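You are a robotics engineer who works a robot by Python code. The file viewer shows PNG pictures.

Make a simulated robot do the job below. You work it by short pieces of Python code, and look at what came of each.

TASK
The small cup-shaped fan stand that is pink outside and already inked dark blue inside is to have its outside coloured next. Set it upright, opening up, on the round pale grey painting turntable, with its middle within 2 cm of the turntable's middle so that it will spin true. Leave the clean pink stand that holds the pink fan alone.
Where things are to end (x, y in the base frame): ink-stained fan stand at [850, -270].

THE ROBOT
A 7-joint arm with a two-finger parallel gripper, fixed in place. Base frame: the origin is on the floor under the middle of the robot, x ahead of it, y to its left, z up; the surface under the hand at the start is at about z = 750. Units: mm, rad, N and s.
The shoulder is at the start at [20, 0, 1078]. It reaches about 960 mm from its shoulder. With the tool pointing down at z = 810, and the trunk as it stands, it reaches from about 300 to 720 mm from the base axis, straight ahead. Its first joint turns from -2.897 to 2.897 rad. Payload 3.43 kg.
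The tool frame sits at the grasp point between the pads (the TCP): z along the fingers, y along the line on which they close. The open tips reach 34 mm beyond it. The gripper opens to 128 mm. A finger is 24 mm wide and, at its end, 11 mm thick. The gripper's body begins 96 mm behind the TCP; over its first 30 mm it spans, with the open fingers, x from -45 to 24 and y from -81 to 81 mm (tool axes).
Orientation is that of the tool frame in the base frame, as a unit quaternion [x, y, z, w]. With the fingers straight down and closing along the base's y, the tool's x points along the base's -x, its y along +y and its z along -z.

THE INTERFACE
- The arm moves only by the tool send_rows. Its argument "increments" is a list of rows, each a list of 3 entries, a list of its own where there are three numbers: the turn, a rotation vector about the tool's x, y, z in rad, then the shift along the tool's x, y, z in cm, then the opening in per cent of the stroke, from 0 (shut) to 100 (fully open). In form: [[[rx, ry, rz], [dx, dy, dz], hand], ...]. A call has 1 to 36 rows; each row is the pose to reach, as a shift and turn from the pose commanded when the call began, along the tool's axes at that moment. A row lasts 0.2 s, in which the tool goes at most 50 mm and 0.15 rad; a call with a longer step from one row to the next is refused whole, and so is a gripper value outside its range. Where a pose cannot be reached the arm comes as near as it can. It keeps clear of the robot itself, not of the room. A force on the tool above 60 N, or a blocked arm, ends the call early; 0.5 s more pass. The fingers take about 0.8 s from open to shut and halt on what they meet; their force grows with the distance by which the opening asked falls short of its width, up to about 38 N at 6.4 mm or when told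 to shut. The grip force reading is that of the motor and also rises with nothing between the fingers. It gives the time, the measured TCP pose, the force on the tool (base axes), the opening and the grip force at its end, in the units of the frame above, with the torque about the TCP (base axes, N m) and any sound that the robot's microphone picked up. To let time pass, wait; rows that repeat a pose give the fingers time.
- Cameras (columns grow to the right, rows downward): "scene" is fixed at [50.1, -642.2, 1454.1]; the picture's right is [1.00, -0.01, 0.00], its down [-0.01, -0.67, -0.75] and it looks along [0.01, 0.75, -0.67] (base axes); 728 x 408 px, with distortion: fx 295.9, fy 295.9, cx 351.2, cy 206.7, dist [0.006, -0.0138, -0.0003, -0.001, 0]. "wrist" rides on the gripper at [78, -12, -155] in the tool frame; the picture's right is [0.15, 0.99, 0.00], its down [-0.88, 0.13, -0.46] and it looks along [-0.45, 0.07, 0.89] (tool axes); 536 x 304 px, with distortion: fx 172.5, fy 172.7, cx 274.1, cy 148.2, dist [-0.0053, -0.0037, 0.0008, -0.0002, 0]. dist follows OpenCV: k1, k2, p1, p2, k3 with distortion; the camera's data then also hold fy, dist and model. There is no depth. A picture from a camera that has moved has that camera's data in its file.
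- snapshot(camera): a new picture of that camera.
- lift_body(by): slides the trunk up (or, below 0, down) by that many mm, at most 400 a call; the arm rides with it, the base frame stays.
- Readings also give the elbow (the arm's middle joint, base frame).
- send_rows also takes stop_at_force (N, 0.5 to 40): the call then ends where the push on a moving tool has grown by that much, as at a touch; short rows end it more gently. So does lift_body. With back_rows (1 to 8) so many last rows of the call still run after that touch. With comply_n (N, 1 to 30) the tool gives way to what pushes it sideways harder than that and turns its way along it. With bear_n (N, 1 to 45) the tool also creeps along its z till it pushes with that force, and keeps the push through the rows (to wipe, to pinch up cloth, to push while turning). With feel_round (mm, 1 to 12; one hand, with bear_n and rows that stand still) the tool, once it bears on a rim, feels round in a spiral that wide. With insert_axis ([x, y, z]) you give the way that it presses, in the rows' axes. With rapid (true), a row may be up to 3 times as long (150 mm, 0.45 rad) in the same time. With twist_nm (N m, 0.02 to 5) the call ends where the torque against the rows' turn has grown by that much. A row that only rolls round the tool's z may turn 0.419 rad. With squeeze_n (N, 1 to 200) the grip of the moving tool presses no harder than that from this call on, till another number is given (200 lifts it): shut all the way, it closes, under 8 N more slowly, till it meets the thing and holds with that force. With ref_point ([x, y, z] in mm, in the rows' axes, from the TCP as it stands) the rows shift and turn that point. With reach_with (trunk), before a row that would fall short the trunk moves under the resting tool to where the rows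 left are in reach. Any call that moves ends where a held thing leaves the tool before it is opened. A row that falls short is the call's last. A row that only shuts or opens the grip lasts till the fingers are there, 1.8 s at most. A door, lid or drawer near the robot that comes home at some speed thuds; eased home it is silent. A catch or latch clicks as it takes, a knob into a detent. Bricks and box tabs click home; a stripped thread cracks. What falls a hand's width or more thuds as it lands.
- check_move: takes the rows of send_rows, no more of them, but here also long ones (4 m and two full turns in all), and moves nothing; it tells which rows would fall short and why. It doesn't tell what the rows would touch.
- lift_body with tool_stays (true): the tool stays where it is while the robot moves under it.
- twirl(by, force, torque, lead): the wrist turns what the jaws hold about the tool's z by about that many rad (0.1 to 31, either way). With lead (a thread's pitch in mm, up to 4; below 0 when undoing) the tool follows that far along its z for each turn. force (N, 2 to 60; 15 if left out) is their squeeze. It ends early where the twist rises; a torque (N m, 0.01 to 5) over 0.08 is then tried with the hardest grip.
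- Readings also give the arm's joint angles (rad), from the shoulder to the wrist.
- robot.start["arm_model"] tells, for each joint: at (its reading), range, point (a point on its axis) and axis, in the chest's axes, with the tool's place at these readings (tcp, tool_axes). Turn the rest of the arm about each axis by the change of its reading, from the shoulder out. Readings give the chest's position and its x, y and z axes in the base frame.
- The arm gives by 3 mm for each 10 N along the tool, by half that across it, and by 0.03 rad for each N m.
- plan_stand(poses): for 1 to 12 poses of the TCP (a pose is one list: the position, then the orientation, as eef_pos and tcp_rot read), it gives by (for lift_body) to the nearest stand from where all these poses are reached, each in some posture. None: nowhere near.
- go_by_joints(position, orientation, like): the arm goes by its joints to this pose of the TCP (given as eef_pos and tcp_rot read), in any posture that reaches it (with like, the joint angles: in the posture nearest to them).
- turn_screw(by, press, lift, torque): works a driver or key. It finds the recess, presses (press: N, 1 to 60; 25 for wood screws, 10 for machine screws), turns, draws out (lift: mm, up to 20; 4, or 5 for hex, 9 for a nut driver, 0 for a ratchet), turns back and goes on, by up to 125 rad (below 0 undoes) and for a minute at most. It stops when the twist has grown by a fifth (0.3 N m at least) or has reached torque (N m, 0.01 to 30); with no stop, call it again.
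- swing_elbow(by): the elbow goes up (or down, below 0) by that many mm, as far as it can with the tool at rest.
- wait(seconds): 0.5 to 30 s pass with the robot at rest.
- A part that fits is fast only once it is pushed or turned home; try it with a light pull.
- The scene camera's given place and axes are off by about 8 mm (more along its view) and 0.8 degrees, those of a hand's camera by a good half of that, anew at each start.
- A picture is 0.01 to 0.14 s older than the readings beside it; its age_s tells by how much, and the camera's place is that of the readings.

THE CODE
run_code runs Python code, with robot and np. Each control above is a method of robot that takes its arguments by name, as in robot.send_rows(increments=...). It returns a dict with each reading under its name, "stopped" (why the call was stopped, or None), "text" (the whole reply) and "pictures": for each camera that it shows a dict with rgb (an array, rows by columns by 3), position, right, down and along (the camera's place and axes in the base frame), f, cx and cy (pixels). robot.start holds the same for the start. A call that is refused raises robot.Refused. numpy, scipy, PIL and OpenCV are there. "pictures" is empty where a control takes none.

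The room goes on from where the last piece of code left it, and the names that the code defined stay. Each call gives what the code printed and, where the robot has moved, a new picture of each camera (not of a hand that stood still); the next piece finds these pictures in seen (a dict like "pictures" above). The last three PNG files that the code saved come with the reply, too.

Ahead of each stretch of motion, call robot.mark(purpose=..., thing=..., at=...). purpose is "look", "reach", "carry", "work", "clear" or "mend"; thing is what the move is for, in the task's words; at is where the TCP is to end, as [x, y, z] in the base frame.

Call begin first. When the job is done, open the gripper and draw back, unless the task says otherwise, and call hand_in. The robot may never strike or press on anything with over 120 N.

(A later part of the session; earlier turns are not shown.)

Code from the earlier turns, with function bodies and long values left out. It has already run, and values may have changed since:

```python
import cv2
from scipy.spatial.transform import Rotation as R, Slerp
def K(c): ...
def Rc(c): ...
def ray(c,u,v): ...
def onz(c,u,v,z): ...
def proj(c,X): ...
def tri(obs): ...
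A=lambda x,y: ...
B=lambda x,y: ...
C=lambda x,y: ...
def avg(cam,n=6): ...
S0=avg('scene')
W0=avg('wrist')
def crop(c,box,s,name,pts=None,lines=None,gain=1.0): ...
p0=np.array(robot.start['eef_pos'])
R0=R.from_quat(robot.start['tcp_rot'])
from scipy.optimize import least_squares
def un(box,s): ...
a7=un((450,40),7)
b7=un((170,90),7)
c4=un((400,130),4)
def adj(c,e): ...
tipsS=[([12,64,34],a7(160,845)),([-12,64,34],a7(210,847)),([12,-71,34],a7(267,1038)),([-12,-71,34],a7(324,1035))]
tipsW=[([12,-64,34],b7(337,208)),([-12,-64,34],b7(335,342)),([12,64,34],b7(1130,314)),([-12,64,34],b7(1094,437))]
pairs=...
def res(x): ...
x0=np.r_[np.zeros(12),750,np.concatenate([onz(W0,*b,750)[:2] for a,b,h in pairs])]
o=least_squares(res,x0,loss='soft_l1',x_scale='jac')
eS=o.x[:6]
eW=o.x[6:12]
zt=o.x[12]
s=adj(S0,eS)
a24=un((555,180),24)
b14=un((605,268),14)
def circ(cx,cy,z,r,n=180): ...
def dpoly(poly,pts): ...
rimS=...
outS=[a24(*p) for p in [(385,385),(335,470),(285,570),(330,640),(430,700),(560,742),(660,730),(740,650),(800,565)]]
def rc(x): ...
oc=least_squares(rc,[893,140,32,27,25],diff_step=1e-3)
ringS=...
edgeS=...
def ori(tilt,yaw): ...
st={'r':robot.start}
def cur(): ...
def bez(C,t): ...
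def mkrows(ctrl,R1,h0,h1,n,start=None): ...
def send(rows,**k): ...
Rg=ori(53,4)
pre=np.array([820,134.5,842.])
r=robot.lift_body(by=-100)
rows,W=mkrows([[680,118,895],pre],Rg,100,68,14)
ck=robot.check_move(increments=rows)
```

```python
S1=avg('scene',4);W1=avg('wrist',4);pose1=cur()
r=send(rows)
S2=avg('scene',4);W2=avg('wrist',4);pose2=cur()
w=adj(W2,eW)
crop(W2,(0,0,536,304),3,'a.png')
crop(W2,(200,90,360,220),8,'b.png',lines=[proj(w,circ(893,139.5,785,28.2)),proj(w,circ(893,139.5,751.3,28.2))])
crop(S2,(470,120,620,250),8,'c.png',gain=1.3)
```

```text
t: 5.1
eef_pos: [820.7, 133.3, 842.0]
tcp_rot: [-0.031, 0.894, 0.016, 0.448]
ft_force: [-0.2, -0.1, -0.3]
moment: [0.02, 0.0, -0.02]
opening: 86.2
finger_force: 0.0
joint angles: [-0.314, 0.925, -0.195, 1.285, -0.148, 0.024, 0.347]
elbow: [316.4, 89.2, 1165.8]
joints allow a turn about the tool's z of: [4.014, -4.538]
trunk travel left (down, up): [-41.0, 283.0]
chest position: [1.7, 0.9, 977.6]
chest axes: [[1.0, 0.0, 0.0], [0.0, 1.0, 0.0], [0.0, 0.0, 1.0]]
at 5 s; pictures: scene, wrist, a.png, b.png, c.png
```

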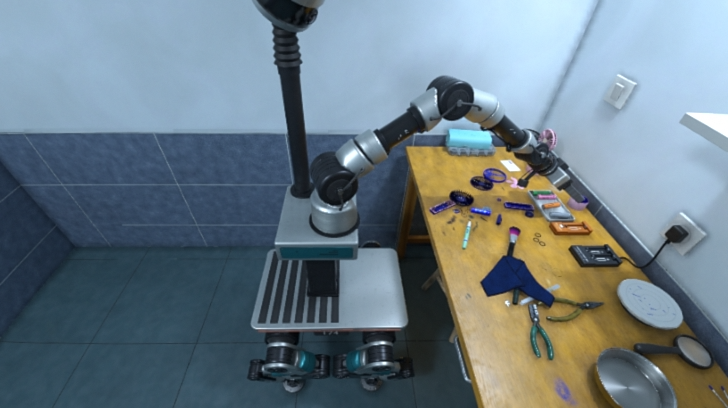

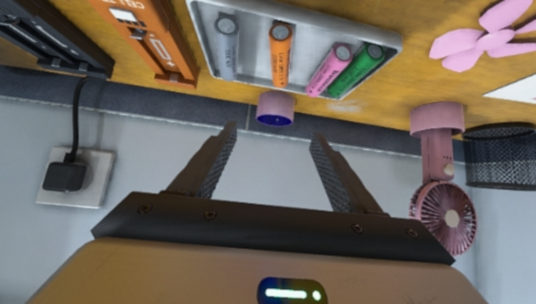

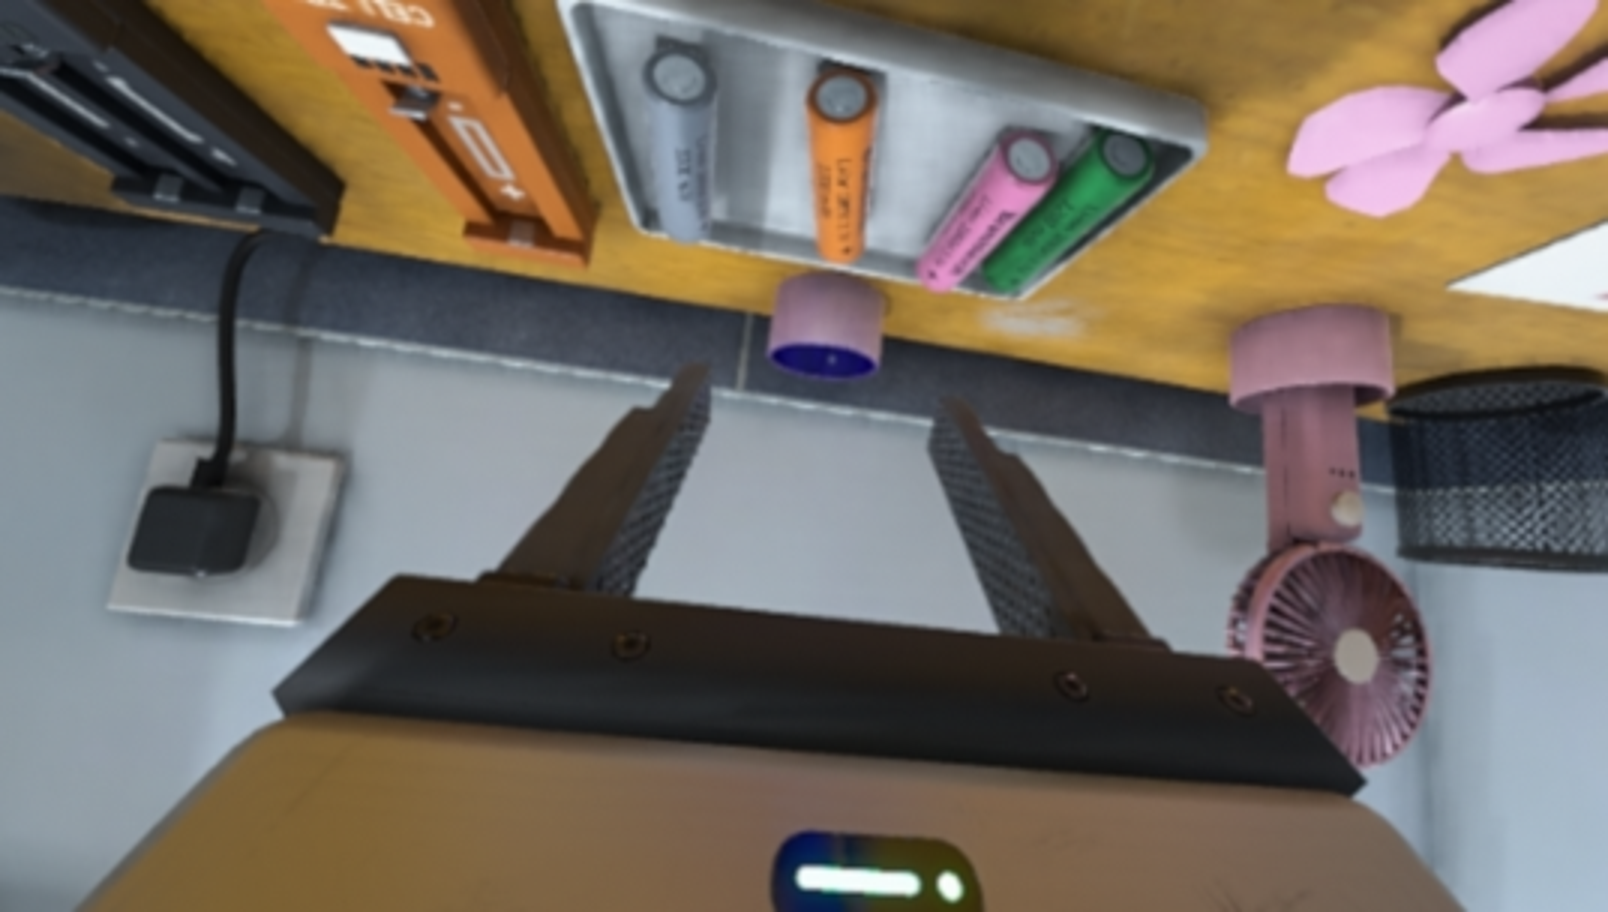

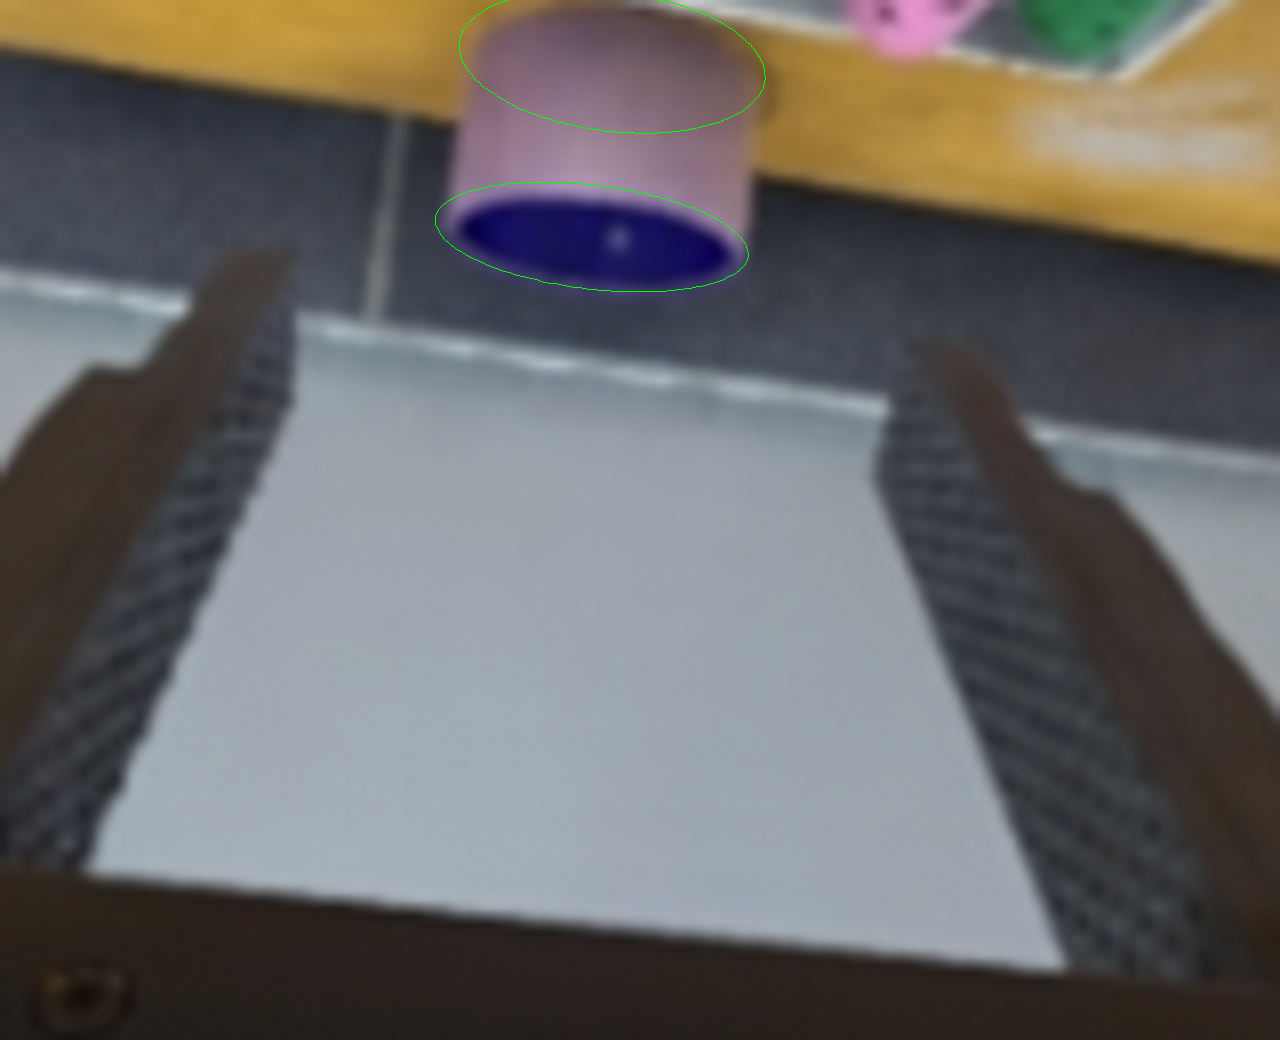

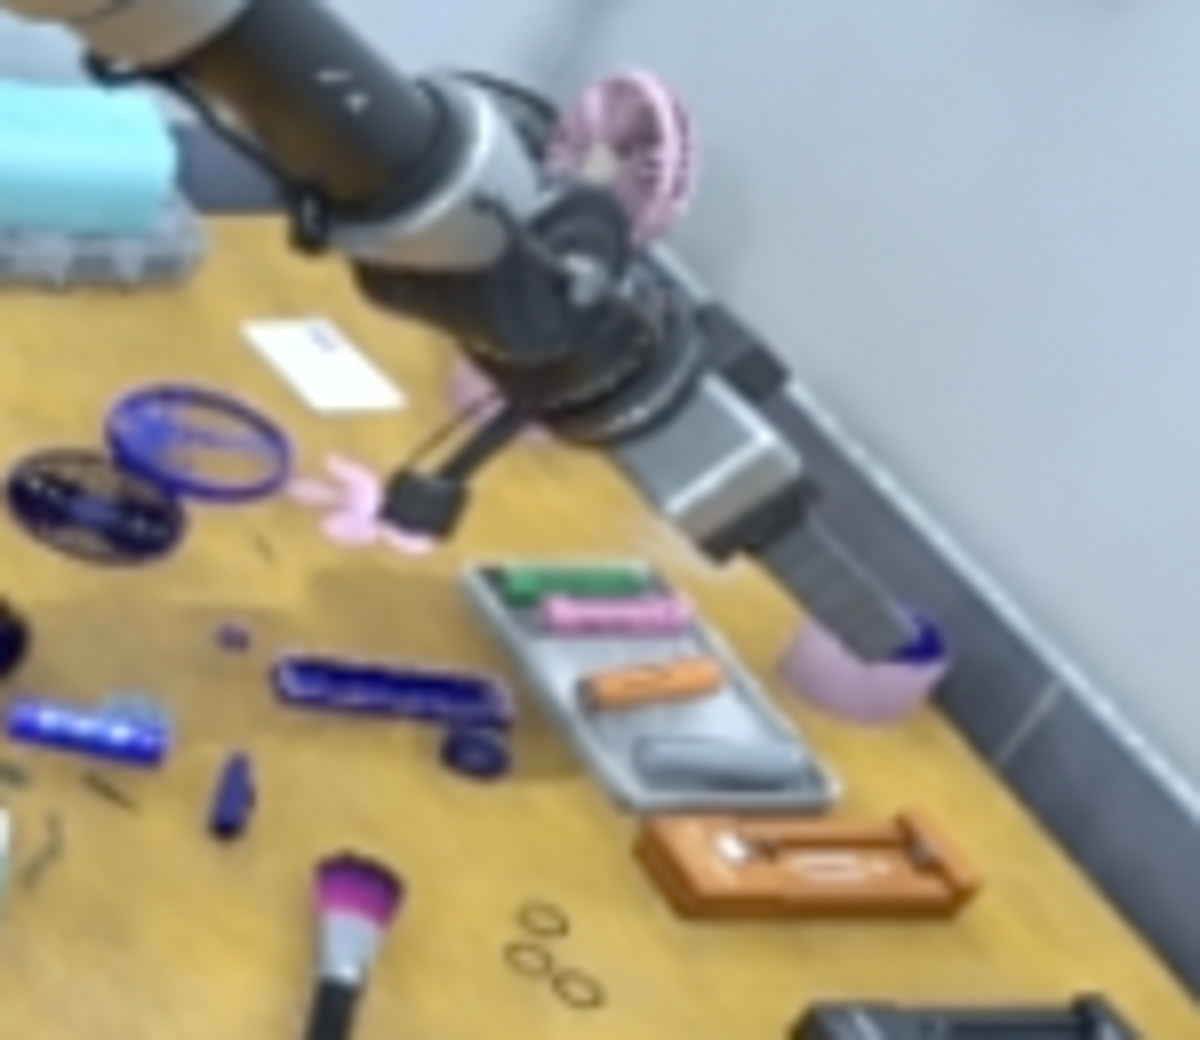

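```python
b8=un((200,90),8);c8=un((470,120),8)
rimW=[b8(*p) for p in [(456,226),(490,204),(560,198),(640,207),(710,230),(734,256),(700,279),(630,285),(550,276),(485,256)]]
outW=[b8(*p) for p in [(447,200),(456,130),(470,55),(520,14),(600,5),(690,22),(752,80),(755,150),(750,230)]]
tipsW2=[([12,-43.1,34],b8(296,252)),([-12,-43.1,34],b8(294,402)),([12,43.1,34],b8(905,338)),([-12,43.1,34],b8(872,478))]
feat=[(c8(1058,682),b8(372,325),None),(c8(1002,762),b8(400,114),0),(c8(406,405),C(1449,288),0),(c8(838,795),C(640,230),None),(c8(648,566),C(1022,298),None),(c8(465,568),C(1203,140),None)]
F0=[tri([(s,*a),(w,*b)]) for a,b,h in feat];print(F0)
n0=len(o.x)
def res2(x):
    r=list(res(x[:n0]));s=adj(S0,x[:6]);w=adj(W2,x[6:12]);zt=x[12]
    cx,cy,h,ro,ri=x[n0:n0+5]
    for c,rim,out in ((s,rimS,outS),(w,rimW,outW)):
        r+=list(dpoly(proj(c,circ(cx,cy,zt+h,ri)),rim)/.5)+list(dpoly(proj(c,np.r_[circ(cx,cy,zt+h,ro),circ(cx,cy,zt,ro)]),out)/.6)
    for t,p in tipsW2: r+=list((proj(w,pose2[0]+pose2[1].apply(t))[0]-p)/.8)
    for i,(a,b,hh) in enumerate(feat[:5]):
        X=x[n0+5+3*i:n0+8+3*i]
        r+=list((proj(s,X)[0]-a)/.6)+list((proj(w,X)[0]-b)/.8)
        if hh is not None: r.append((X[2]-zt)/2)
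    return np.array(r)
x1=np.r_[o.x,oc.x,np.concatenate([f[0] for f in F0[:5]])]
sc=np.ones(len(x1));sc[[0,1,2,6,7,8]]=.001
def jac(f,x,hs):
    return np.array([(f(x+np.eye(len(x))[i]*hs[i])-f(x-np.eye(len(x))[i]*hs[i]))/(2*hs[i]) for i in range(len(x))]).T
o2=least_squares(res2,x1,jac=lambda x:jac(res2,x,sc*.2),loss='soft_l1',x_scale=sc,max_nfev=15)
print(o2.x[:13],o2.cost);print(o2.x[n0:n0+5]);print(o2.x[n0+5:].reshape(-1,3));print(np.round(o2.fun,1))
eS=o2.x[:6];eW=o2.x[6:12];zt=o2.x[12];s=adj(S0,eS);w=adj(W2,eW);cup=o2.x[n0:n0+5]
for z in (765,770,775,780):
    Q=np.array([onz(s,*p,z) for p in ringS]);f=least_squares(lambda x:np.hypot(Q[:,0]-x[0],Q[:,1]-x[1])-x[2],[850,-270,60]);print(z,f.x,np.abs(f.fun).max())
print([onz(w,*b8(*p),zt) for p in [(5,50),(300,100),(800,183),(1270,263)]])
```

```text
[(array([945.924, 100.081, 790.702]), [array([ 0.2, -0.5]), array([-0.4, -1.1])]), (array([949.045,  99.959, 741.971]), [array([ 0.2, -0.3]), array([-0.2, -0.8])]), (array([796.774, 365.696, 746.701]), [array([ 0.7, -0.2]), array([ 2.7, -2.1])]), (array([840.27 ,  60.101, 761.903]), [array([ 0.5, -0.5]), array([-0.4, -2.2])]), (array([829.331, 205.708, 768.216]), [array([ 0.1, -0.3]), array([-0.3, -0.9])]), (array([741.231, 200.918, 770.53 ]), [array([ 0.8, -0.2]), array([ 3.6, -4.3])])]
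[ -0.009   0.021  -0.008  -1.204   0.398  -6.269  -0.008   0.002   0.007
  -1.428  -4.374   4.559 751.134] 29.118802479247577
[899.15  140.056  33.438  28.007  25.661]
[[950.574  99.461 791.943]
 [951.547  98.636 744.258]
 [795.341 360.81  751.173]
 [842.995  58.593 763.153]
 [837.886 210.562 764.942]]
[-0.9  2.1 -0.8 -0.2  0.1 -0.6 -1.3  0.4  1.1 -0.4 -1.2  0.8  0.3 -0.3
  1.  -0.1  0.7 -0.7 -1.1 -0.6 -0.5  1.9 -1.4  2.3 -0.7  0.4 -1.4 -0.4
 -0.7 -0.1  0.1 -0.   0.1  0.2  0.1  0.1 -0.2 -0.   0.3  0.2  0.  -0.1
  0.1 -0.   0.1 -0.8  0.  -0.3  0.7  0.2  0.   0.1 -0.2 -0.2 -0.2 -0.1
  0.   0.3  0.2  0.2 -0.2 -0.  -0.1 -0.1  0.   0.2  0.2  0.2 -0.1  0.2
 -2.3 -0.7  0.  -0.   0.2  0.1  0.   0.1 -0.4 -0.2 -0.  -0.5  1.5  0.3
  0.2  0.3 -0.2  0.1 -0.3  0.   0.1  0.1 -0.1 -0.3  0.3  0.2  0.4 -0.9
 -0.7 -1.2 -0.8 -0.1 -0.1  0.1 -0.3  0.2  0.4 -0.1 -0.3  0.1 -0.2 -0.3
 -0.  -0.3  0.  -0.4 -0.3 -0.4  0.4  0.7  0.6  0.1 -0.3  0.9  1.2  1.
  0.4 -0.2 -0.3  0.5  0.3  0.  -0.2  1.8  0.2 -0.4 -0.3  1.3 -1.   2.1
 -0.9  0.4 -1.7  1.4  0.2 -0.9 -0.2 -0.5 -0.3 -0.8 -0.6  0.5 -3.4  0.7
 -0.3  0.1 -0.2  0.   0.5 -0.8 -0.  -0.4  0.1 -0.4 -0.1 -0.2]
765 [ 864.567 -258.366   56.465] 2.9532301897642412
770 [ 858.681 -261.171   56.058] 2.931922740929828
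775 [ 852.795 -263.976   55.65 ] 2.9106149425922183
780 [ 846.91  -266.781   55.243] 2.8893070529753757
[array([933.883,  19.873, 751.134]), array([934.289,  79.131, 751.134]), array([933.67 , 187.719, 751.134]), array([933.715, 300.945, 751.134])]
at 5 s; pictures: none, as the robot has not moved
```

```python
g=np.array([883.5,139,786.5])
robot.mark(purpose='reach',thing='ink-stained fan stand',at=g.tolist())
rows,W=mkrows([g],Rg,68,68,8)
ck=robot.check_move(increments=rows);print(ck['text'])
if 'every row is in reach' in ck['text']:
    r=send(rows)
    S3=avg('scene',4);W3=avg('wrist',4);pose3=cur()
    w=adj(W3,eW)
    crop(W3,(200,90,360,220),8,'b.png',lines=[proj(w,circ(*cup[:2],zt+cup[2],cup[3])),proj(w,circ(*cup[:2],zt,cup[3]))],gain=1.3)
    crop(S3,(470,120,620,250),8,'c.png',gain=1.3)
```

```text
every row is in reach
t: 7.3
eef_pos: [885.1, 139.1, 785.8]
tcp_rot: [-0.032, 0.895, 0.015, 0.445]
ft_force: [0.2, 0.0, -0.5]
moment: [-0.03, -0.01, 0.02]
opening: 86.2
finger_force: 0.0
joint angles: [-0.237, 1.222, -0.127, 0.838, -0.15, 0.175, 0.318]
elbow: [359.4, 79.3, 1067.6]
joints allow a turn about the tool's z of: [3.491, -4.014]
trunk travel left (down, up): [-41.0, 283.0]
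chest position: [1.7, 0.9, 977.6]
chest axes: [[1.0, 0.0, 0.0], [0.0, 1.0, 0.0], [0.0, 0.0, 1.0]]
at 7 s; pictures: scene, wrist, b.png, c.png
```

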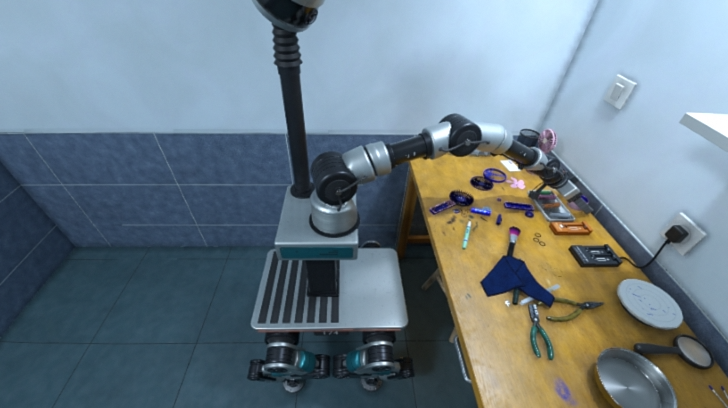

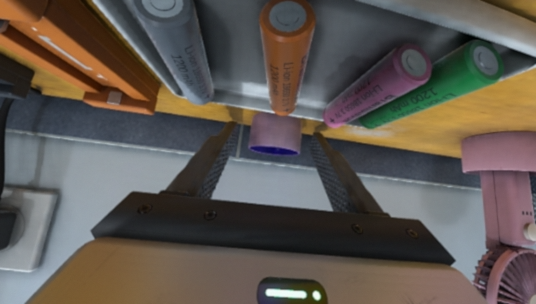

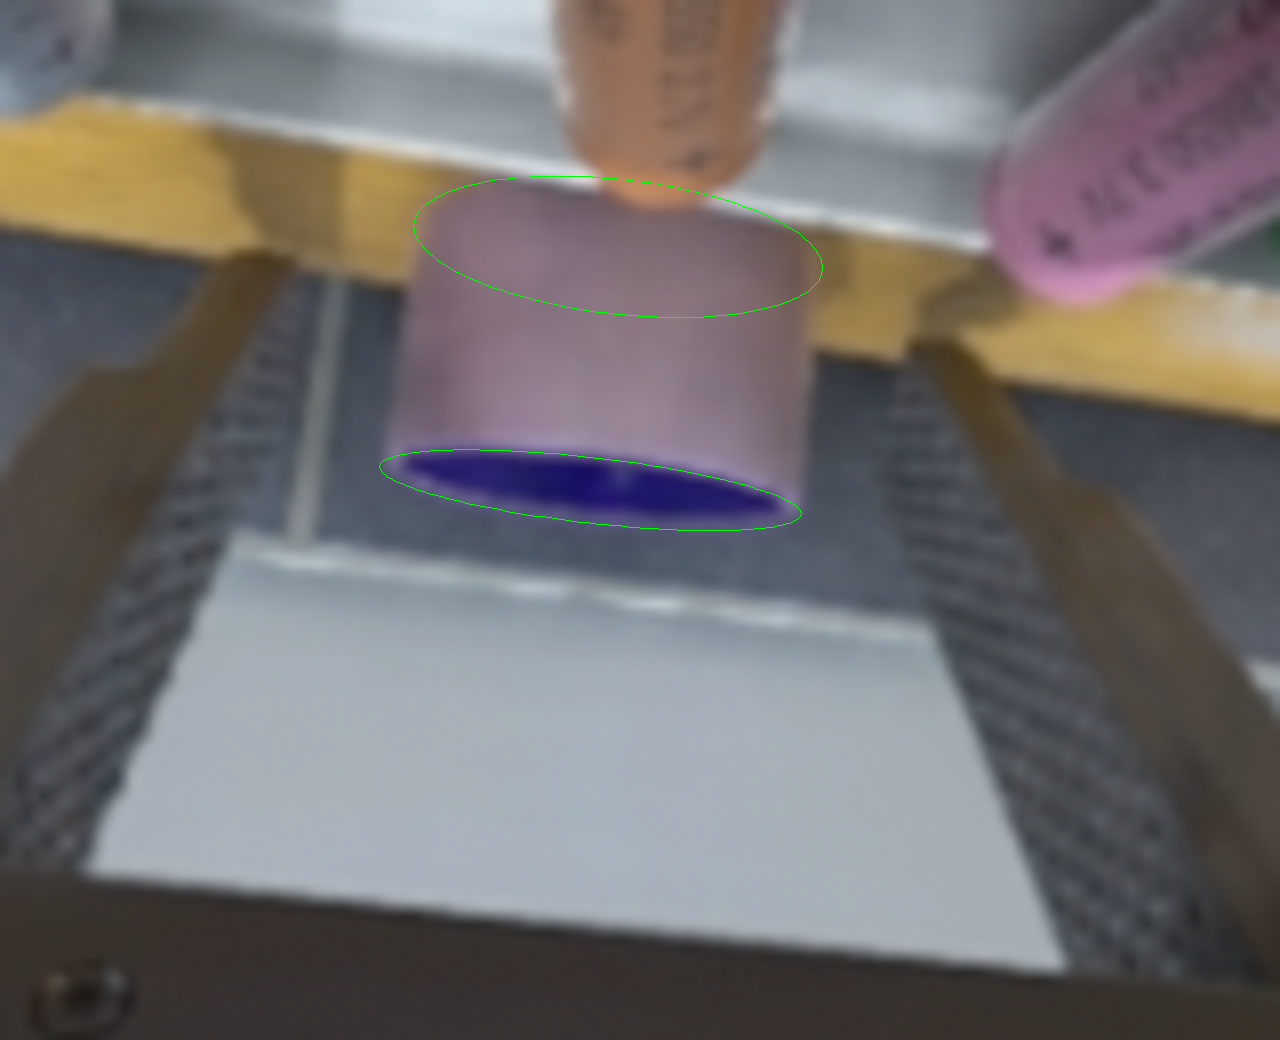

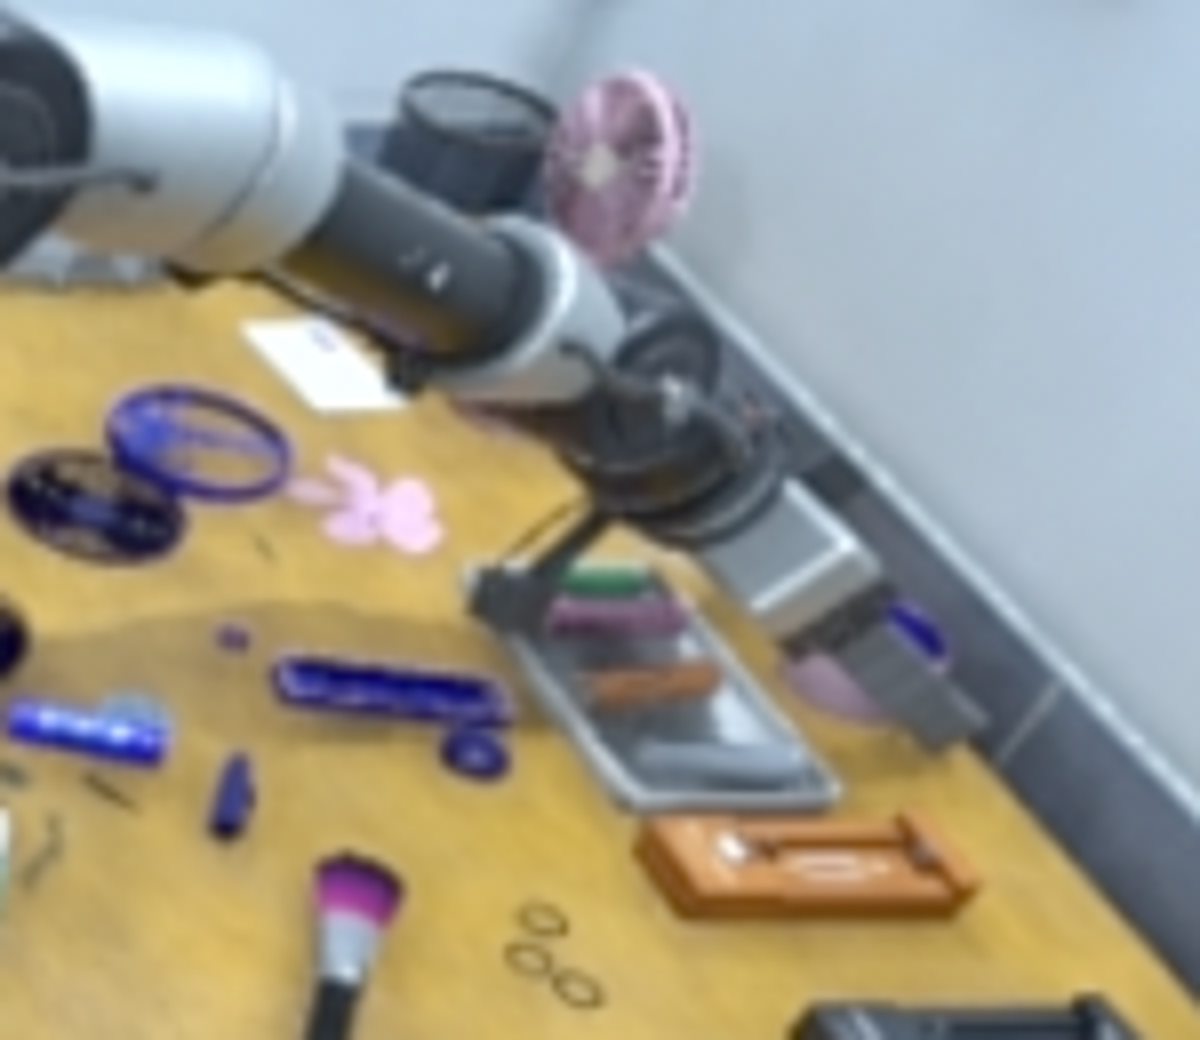

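```python
r=send([[[0,0,0],[0,0,0],0]],squeeze_n=12)
S4=avg('scene',4);W4=avg('wrist',4);pose4=cur()
w=adj(W4,eW)
crop(W4,(200,90,360,220),8,'b.png',lines=[proj(w,circ(*cup[:2],zt+cup[2],cup[3])),proj(w,circ(*cup[:2],zt,cup[3]))],gain=1.3)
w2=adj(W2,eW)
print('plug',tri([(s,*A(1150,810)),(w2,*C(188,530))]))
print('socket corner',tri([(s,*A(1205,675)),(w2,*C(303,622))]))
for x in (700,750,800):
    d=ray(s,680,122);print('shelf',s['position']+d*(x-s['position'][0])/d[0])
```

```text
t: 9.8
eef_pos: [885.2, 139.1, 785.7]
tcp_rot: [-0.032, 0.895, 0.015, 0.445]
ft_force: [-0.5, 0.4, 0.1]
mean force: [0.01, -0.16, -0.12]
moment: [-0.02, 0.03, 0.0]
opening: 54.1
finger_force: 10.4
joint angles: [-0.237, 1.222, -0.127, 0.838, -0.15, 0.175, 0.316]
elbow: [359.4, 79.3, 1067.6]
joints allow a turn about the tool's z of: [3.491, -4.014]
trunk travel left (down, up): [-41.0, 283.0]
chest position: [1.7, 0.9, 977.6]
chest axes: [[1.0, 0.0, 0.0], [0.0, 1.0, 0.0], [0.0, 0.0, 1.0]]
plug (array([ 929.744, -136.13 ,  896.209]), [array([ 0.4, -0.8]), array([-0.9, -1.5])])
socket corner (array([956.254, -96.485, 939.136]), [array([ 0. , -0.1]), array([-0.1, -0.1])])
shelf [ 700.    -135.549 1214.715]
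shelf [ 750.     -96.266 1196.036]
shelf [ 800.     -56.984 1177.357]
at 10 s; pictures: scene, wrist, b.png
```

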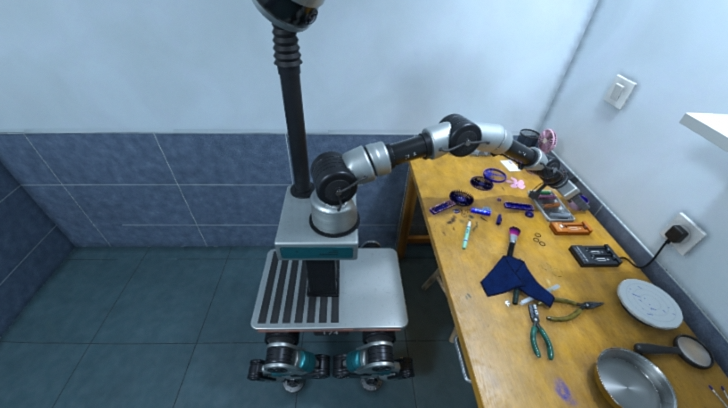

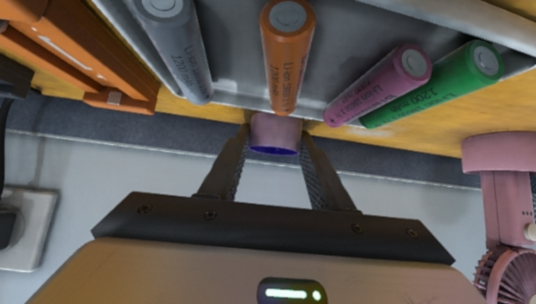

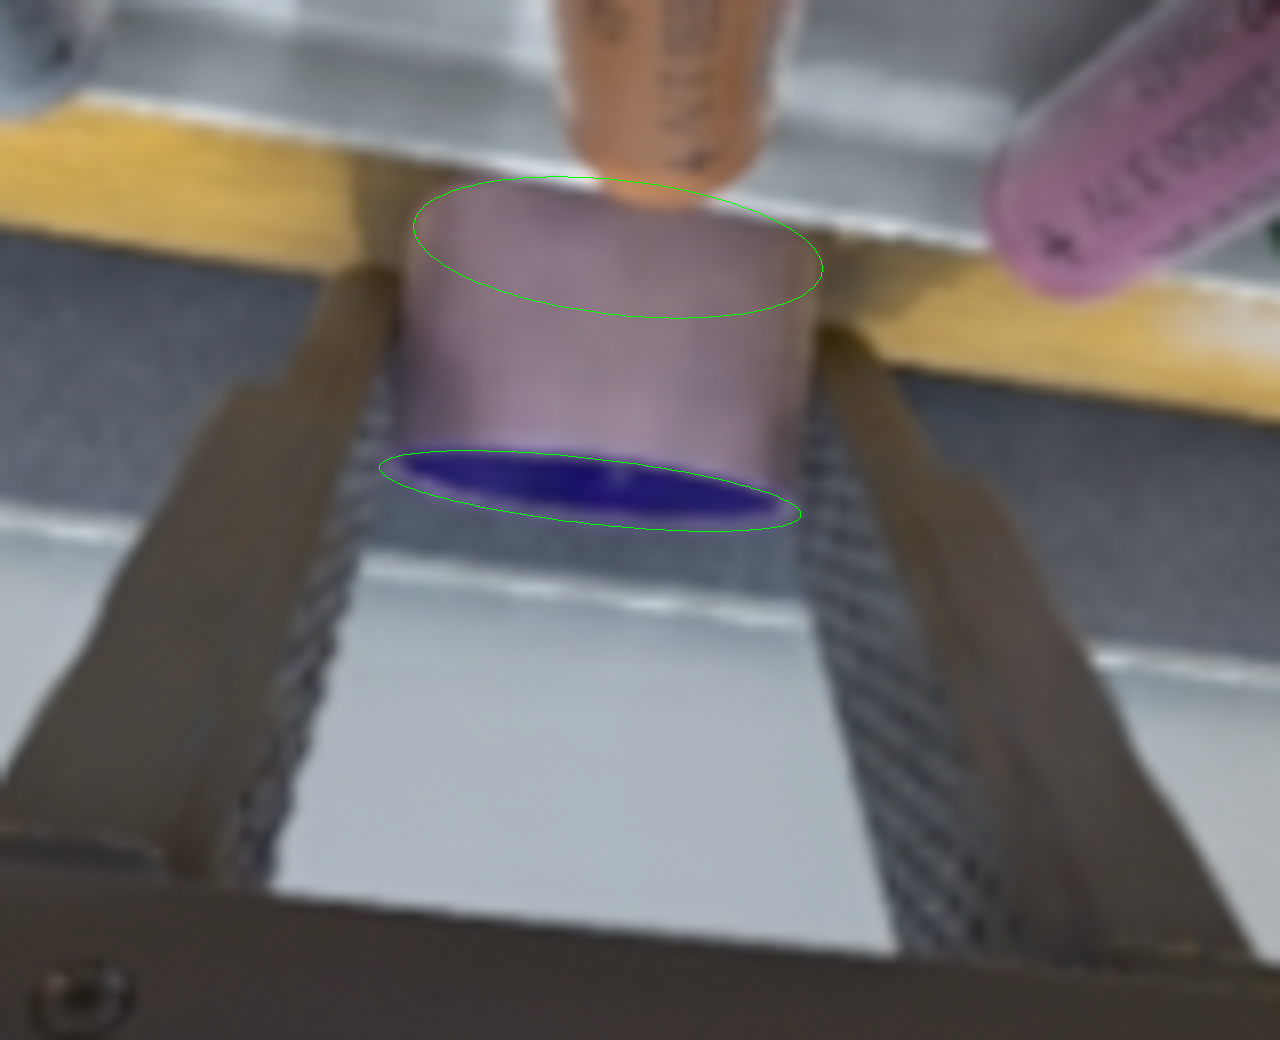

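```python
Rp=R.from_euler('z',-17,degrees=True)*pose4[1]
cupT=pose4[1].inv().apply(np.array([899.5,140.2,750.5])-pose4[0]);print(cupT)
above=np.array([850,-267,806.])-Rp.apply(cupT)
robot.mark(purpose='carry',thing='ink-stained fan stand',at=above.tolist())
rows,W=mkrows([[882,139,880],[835,110,865],[825,-220,875],above],Rp,0,0,22)
print(W)
ck=robot.check_move(increments=rows);print(ck['text'])
if 'every row is in reach' in ck['text']:
    r=send(rows)
    S5=avg('scene',4);W5=avg('wrist',4);pose5=cur()
    w=adj(W5,eW);cb=pose5[0]+pose5[1].apply(cupT);print(cb)
    crop(W5,(190,50,370,180),8,'b.png',lines=[proj(w,circ(*cb[:2],cb[2]+cup[2],cup[3])),proj(w,circ(*cb,cup[3])),proj(w,circ(850,-266,777,74))],gain=1.3)
    crop(S5,(570,210,720,340),8,'c.png',gain=1.3)
```

```text
[19.407  0.145 32.682]
[[ 885.091  139.087  788.454]
 [ 884.595  138.906  796.359]
 [ 883.165  137.904  808.804]
 [ 879.811  134.02   824.652]
 [ 873.781  123.079  840.464]
 [ 866.579  103.917  851.606]
 [ 859.884   79.711  858.235]
 [ 854.031   52.54   862.122]
 [ 848.992   23.433  864.329]
 [ 844.709   -6.904  865.416]
 [ 841.131  -37.872  865.692]
 [ 838.217  -68.909  865.337]
 [ 835.931  -99.47   864.456]
 [ 834.241 -129.016  863.105]
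 [ 833.112 -157.011  861.313]
 [ 832.512 -182.917  859.086]
 [ 832.402 -206.189  856.423]
 [ 832.742 -226.271  853.323]
 [ 833.471 -242.588  849.825]
 [ 834.481 -254.543  846.092]
 [ 835.514 -261.627  842.72 ]
 [ 836.003 -263.871  841.2  ]]
every row is in reach
t: 14.8
eef_pos: [833.4, -262.9, 841.5]
tcp_rot: [0.102, 0.89, -0.051, 0.441]
ft_force: [-0.6, 0.3, 0.3]
moment: [-0.02, 0.02, 0.0]
opening: 54.1
finger_force: 11.1
joint angles: [0.45, 1.063, 0.236, 1.007, -0.223, 0.176, -0.007]
elbow: [321.8, -136.3, 1124.1]
joints allow a turn about the tool's z of: [4.014, -3.665]
trunk travel left (down, up): [-41.0, 283.0]
chest position: [1.7, 0.9, 977.6]
chest axes: [[1.0, 0.0, 0.0], [0.0, 1.0, 0.0], [0.0, 0.0, 1.0]]
[ 847.307 -266.017  806.263]
at 15 s; pictures: scene, wrist, b.png, c.png
```

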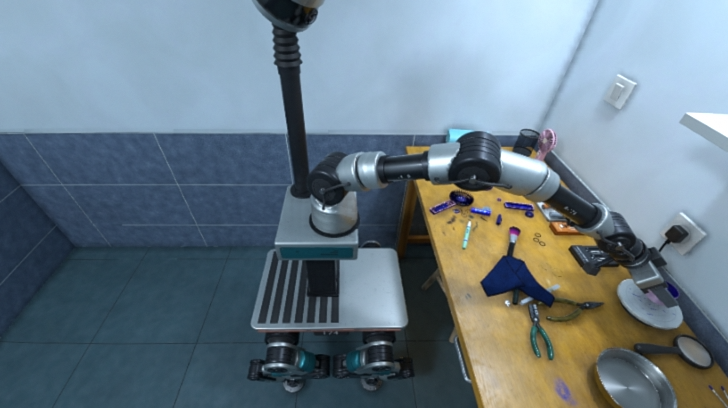

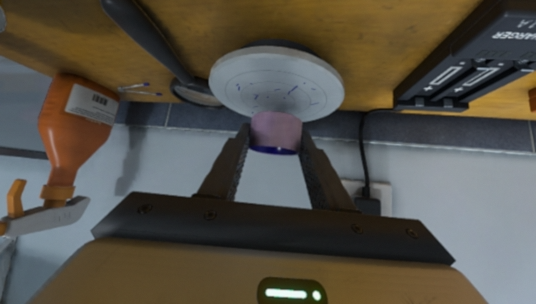

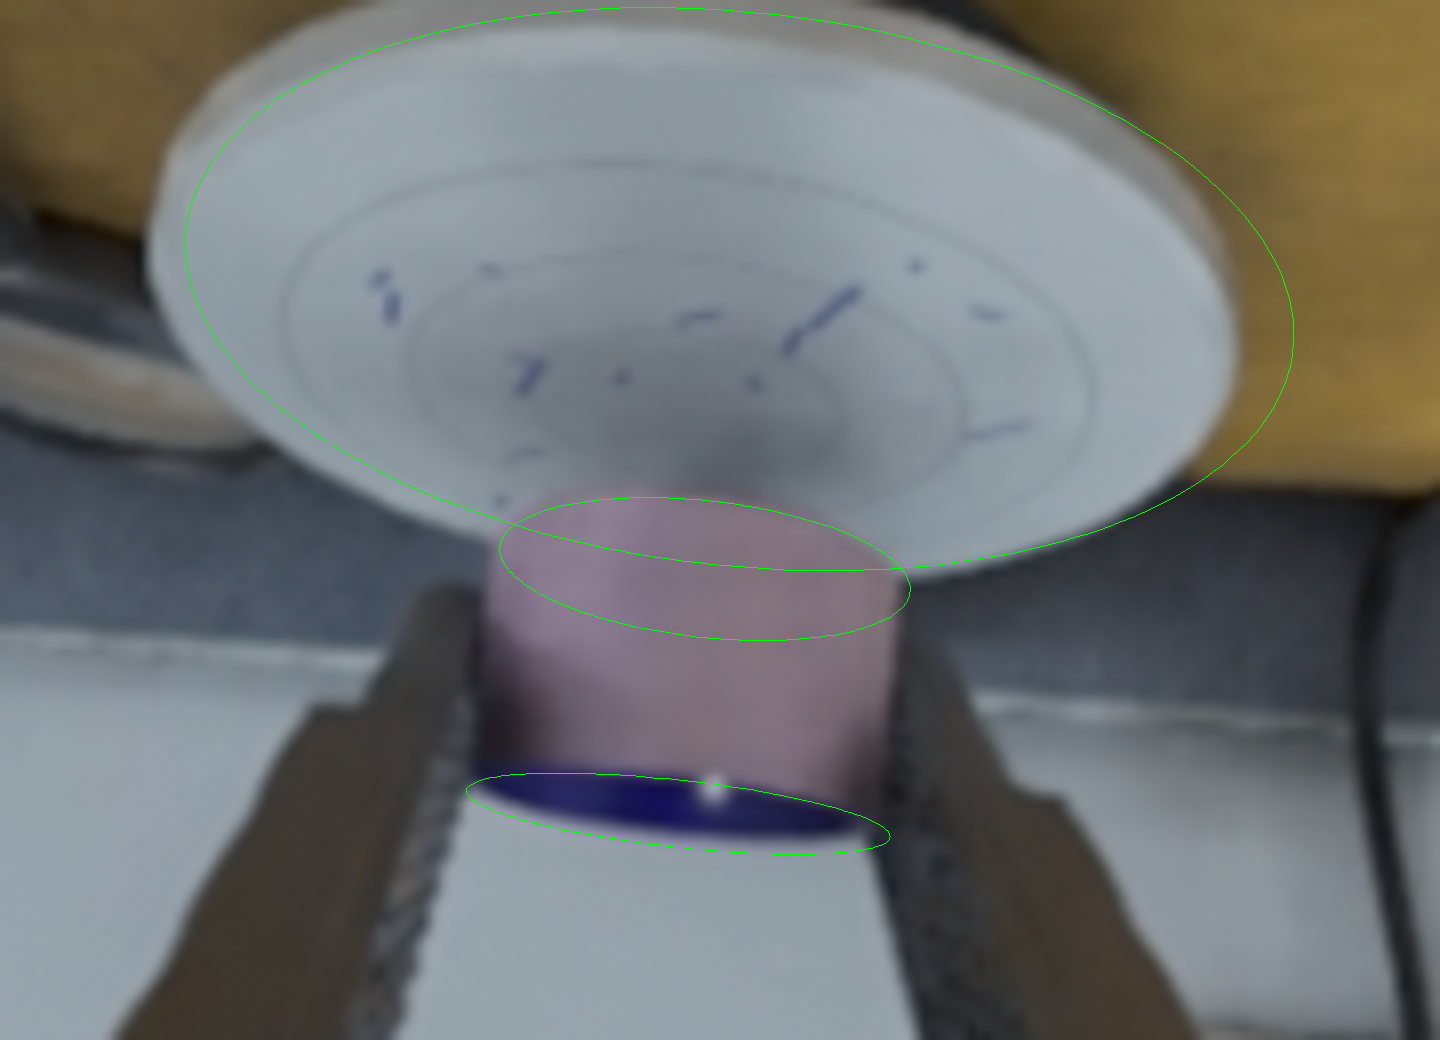

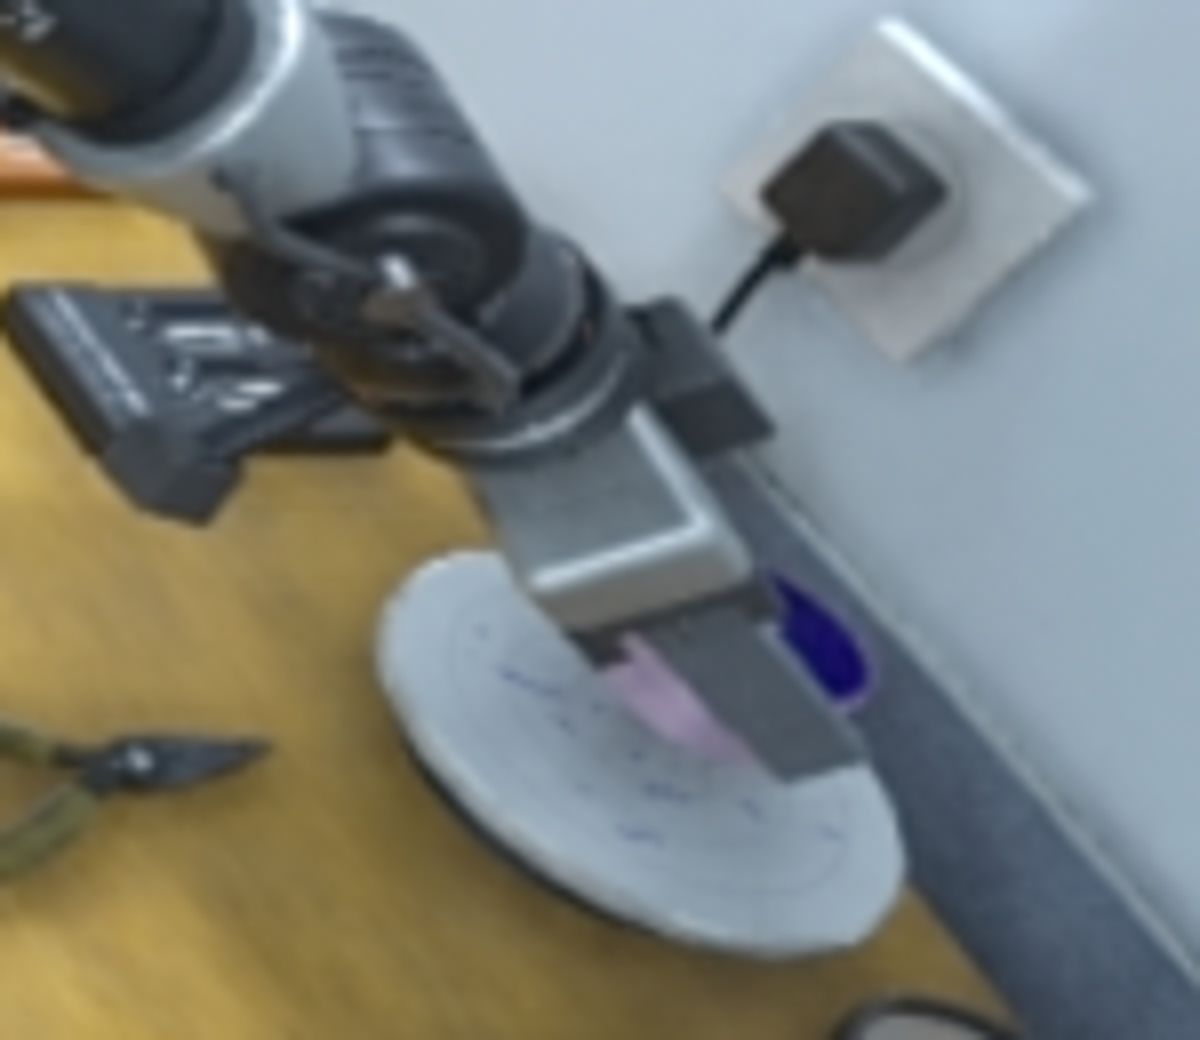

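```python
d8=un((190,50),8)
for a,b in [(b14(556,426),d8(755,383)),(b14(624,511),d8(622,377)),(b14(353,294),d8(916,265)),(b14(891,552),d8(501,499)),(b14(531,571),d8(489,270))]:
    print(tri([(s,*a),(w,*b)]))
ringW=[d8(*p) for p in [(281,320),(320,235),(440,178),(610,162),(800,185),(950,240),(1060,320),(1095,400),(1060,470),(320,400)]]
edgeW=[d8(*p) for p in [(148,260),(200,160),(400,55),(620,28),(850,60),(1050,140),(1200,260),(1237,350),(1190,470),(1050,548),(930,575),(430,525),(290,452),(190,360)]]
for z in (774,777,780,783):
  for c,pts in ((s,ringS),(w,ringW),(s,edgeS),(w,edgeW)):
    Q=np.array([onz(c,*p,z) for p in pts]);f=least_squares(lambda x:np.hypot(Q[:,0]-x[0],Q[:,1]-x[1])-x[2],[850,-270,60]);print(z,f.x,np.abs(f.fun).max().round(1))
print(pose5[1].apply(pose4[1].inv().apply([0,0,1])))
```

```text
(array([ 833.583, -259.728,  784.746]), [array([-0.2,  0.2]), array([0.3, 0.6])])
(array([ 833.557, -277.319,  784.719]), [array([-0.2,  0.2]), array([0.3, 0.7])])
(array([ 800.463, -238.608,  791.9  ]), [array([-1.2,  1.3]), array([1.7, 5.5])])
(array([ 859.096, -297.08 ,  796.387]), [array([-1.3,  1.6]), array([1.8, 4. ])])
(array([ 806.789, -288.286,  785.181]), [array([-0.,  0.]), array([0. , 0.1])])
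774 [ 853.973 -263.415   55.732] 2.9
774 [ 862.726 -274.308   60.11 ] 0.4
774 [ 853.522 -263.91    74.32 ] 3.0
774 [ 862.297 -273.665   78.732] 2.6
777 [ 850.441 -265.098   55.487] 2.9
777 [ 856.521 -273.175   58.192] 0.4
777 [ 849.993 -265.591   73.994] 3.0
777 [ 856.105 -272.552   76.22 ] 2.5
780 [ 846.91  -266.781   55.243] 2.9
780 [ 850.316 -272.042   56.275] 0.4
780 [ 846.464 -267.272   73.668] 3.0
780 [ 849.914 -271.44    73.709] 2.4
783 [ 843.378 -268.464   54.998] 2.9
783 [ 844.111 -270.909   54.358] 0.4
783 [ 842.934 -268.952   73.342] 3.0
783 [ 843.722 -270.328   71.198] 2.3
[ 0.002 -0.001  1.   ]
at 15 s; pictures: none, as the robot has not moved
```

```python
p,Ra=cur()
dxy=np.array([848.5,-271])-cb[:2]
robot.mark(purpose='carry',thing='ink-stained fan stand',at=(p+np.r_[dxy,781-cb[2]]).tolist())
dz=np.cumsum([2.5,4,4.5,4.5,3.5,2.5,1.5,1.2,1,1,1,1,1,1])
rows=[]
for z in dz:
    u=min(1,z/17);u=u*u*(3-2*u)
    rows.append([[0,0,0],(Ra.inv().apply(np.r_[dxy*u,-z])/10).tolist(),0])
r=send(rows,stop_at_force=2.5)
S6=avg('scene',4);W6=avg('wrist',4);pose6=cur()
w=adj(W6,eW);cb=pose6[0]+pose6[1].apply(cupT);print(cb)
crop(W6,(190,70,370,200),8,'b.png',gain=1.3)
crop(S6,(570,210,720,340),8,'c.png',gain=1.3)
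```

```text
t: 17.2
eef_pos: [835.4, -267.1, 819.8]
tcp_rot: [0.102, 0.889, -0.052, 0.442]
ft_force: [0.7, 0.5, 1.1]
moment: [-0.01, -0.02, 0.02]
opening: 54.1
finger_force: 10.2
joint angles: [0.454, 1.107, 0.236, 0.986, -0.227, 0.148, -0.017]
elbow: [324.1, -140.6, 1107.9]
joints allow a turn about the tool's z of: [4.014, -3.665]
trunk travel left (down, up): [-42.0, 282.0]
chest position: [1.7, 0.9, 977.6]
chest axes: [[1.0, 0.0, 0.0001], [0.0, 1.0, 0.0], [-0.0001, 0.0, 1.0]]
stopped in row 10: the force on the tool changed by as much as was asked; the commanded pose now lies on the row's line, as far along as the tool got
[ 849.39  -270.304  784.604]
at 17 s; pictures: scene, wrist, b.png, c.png
```

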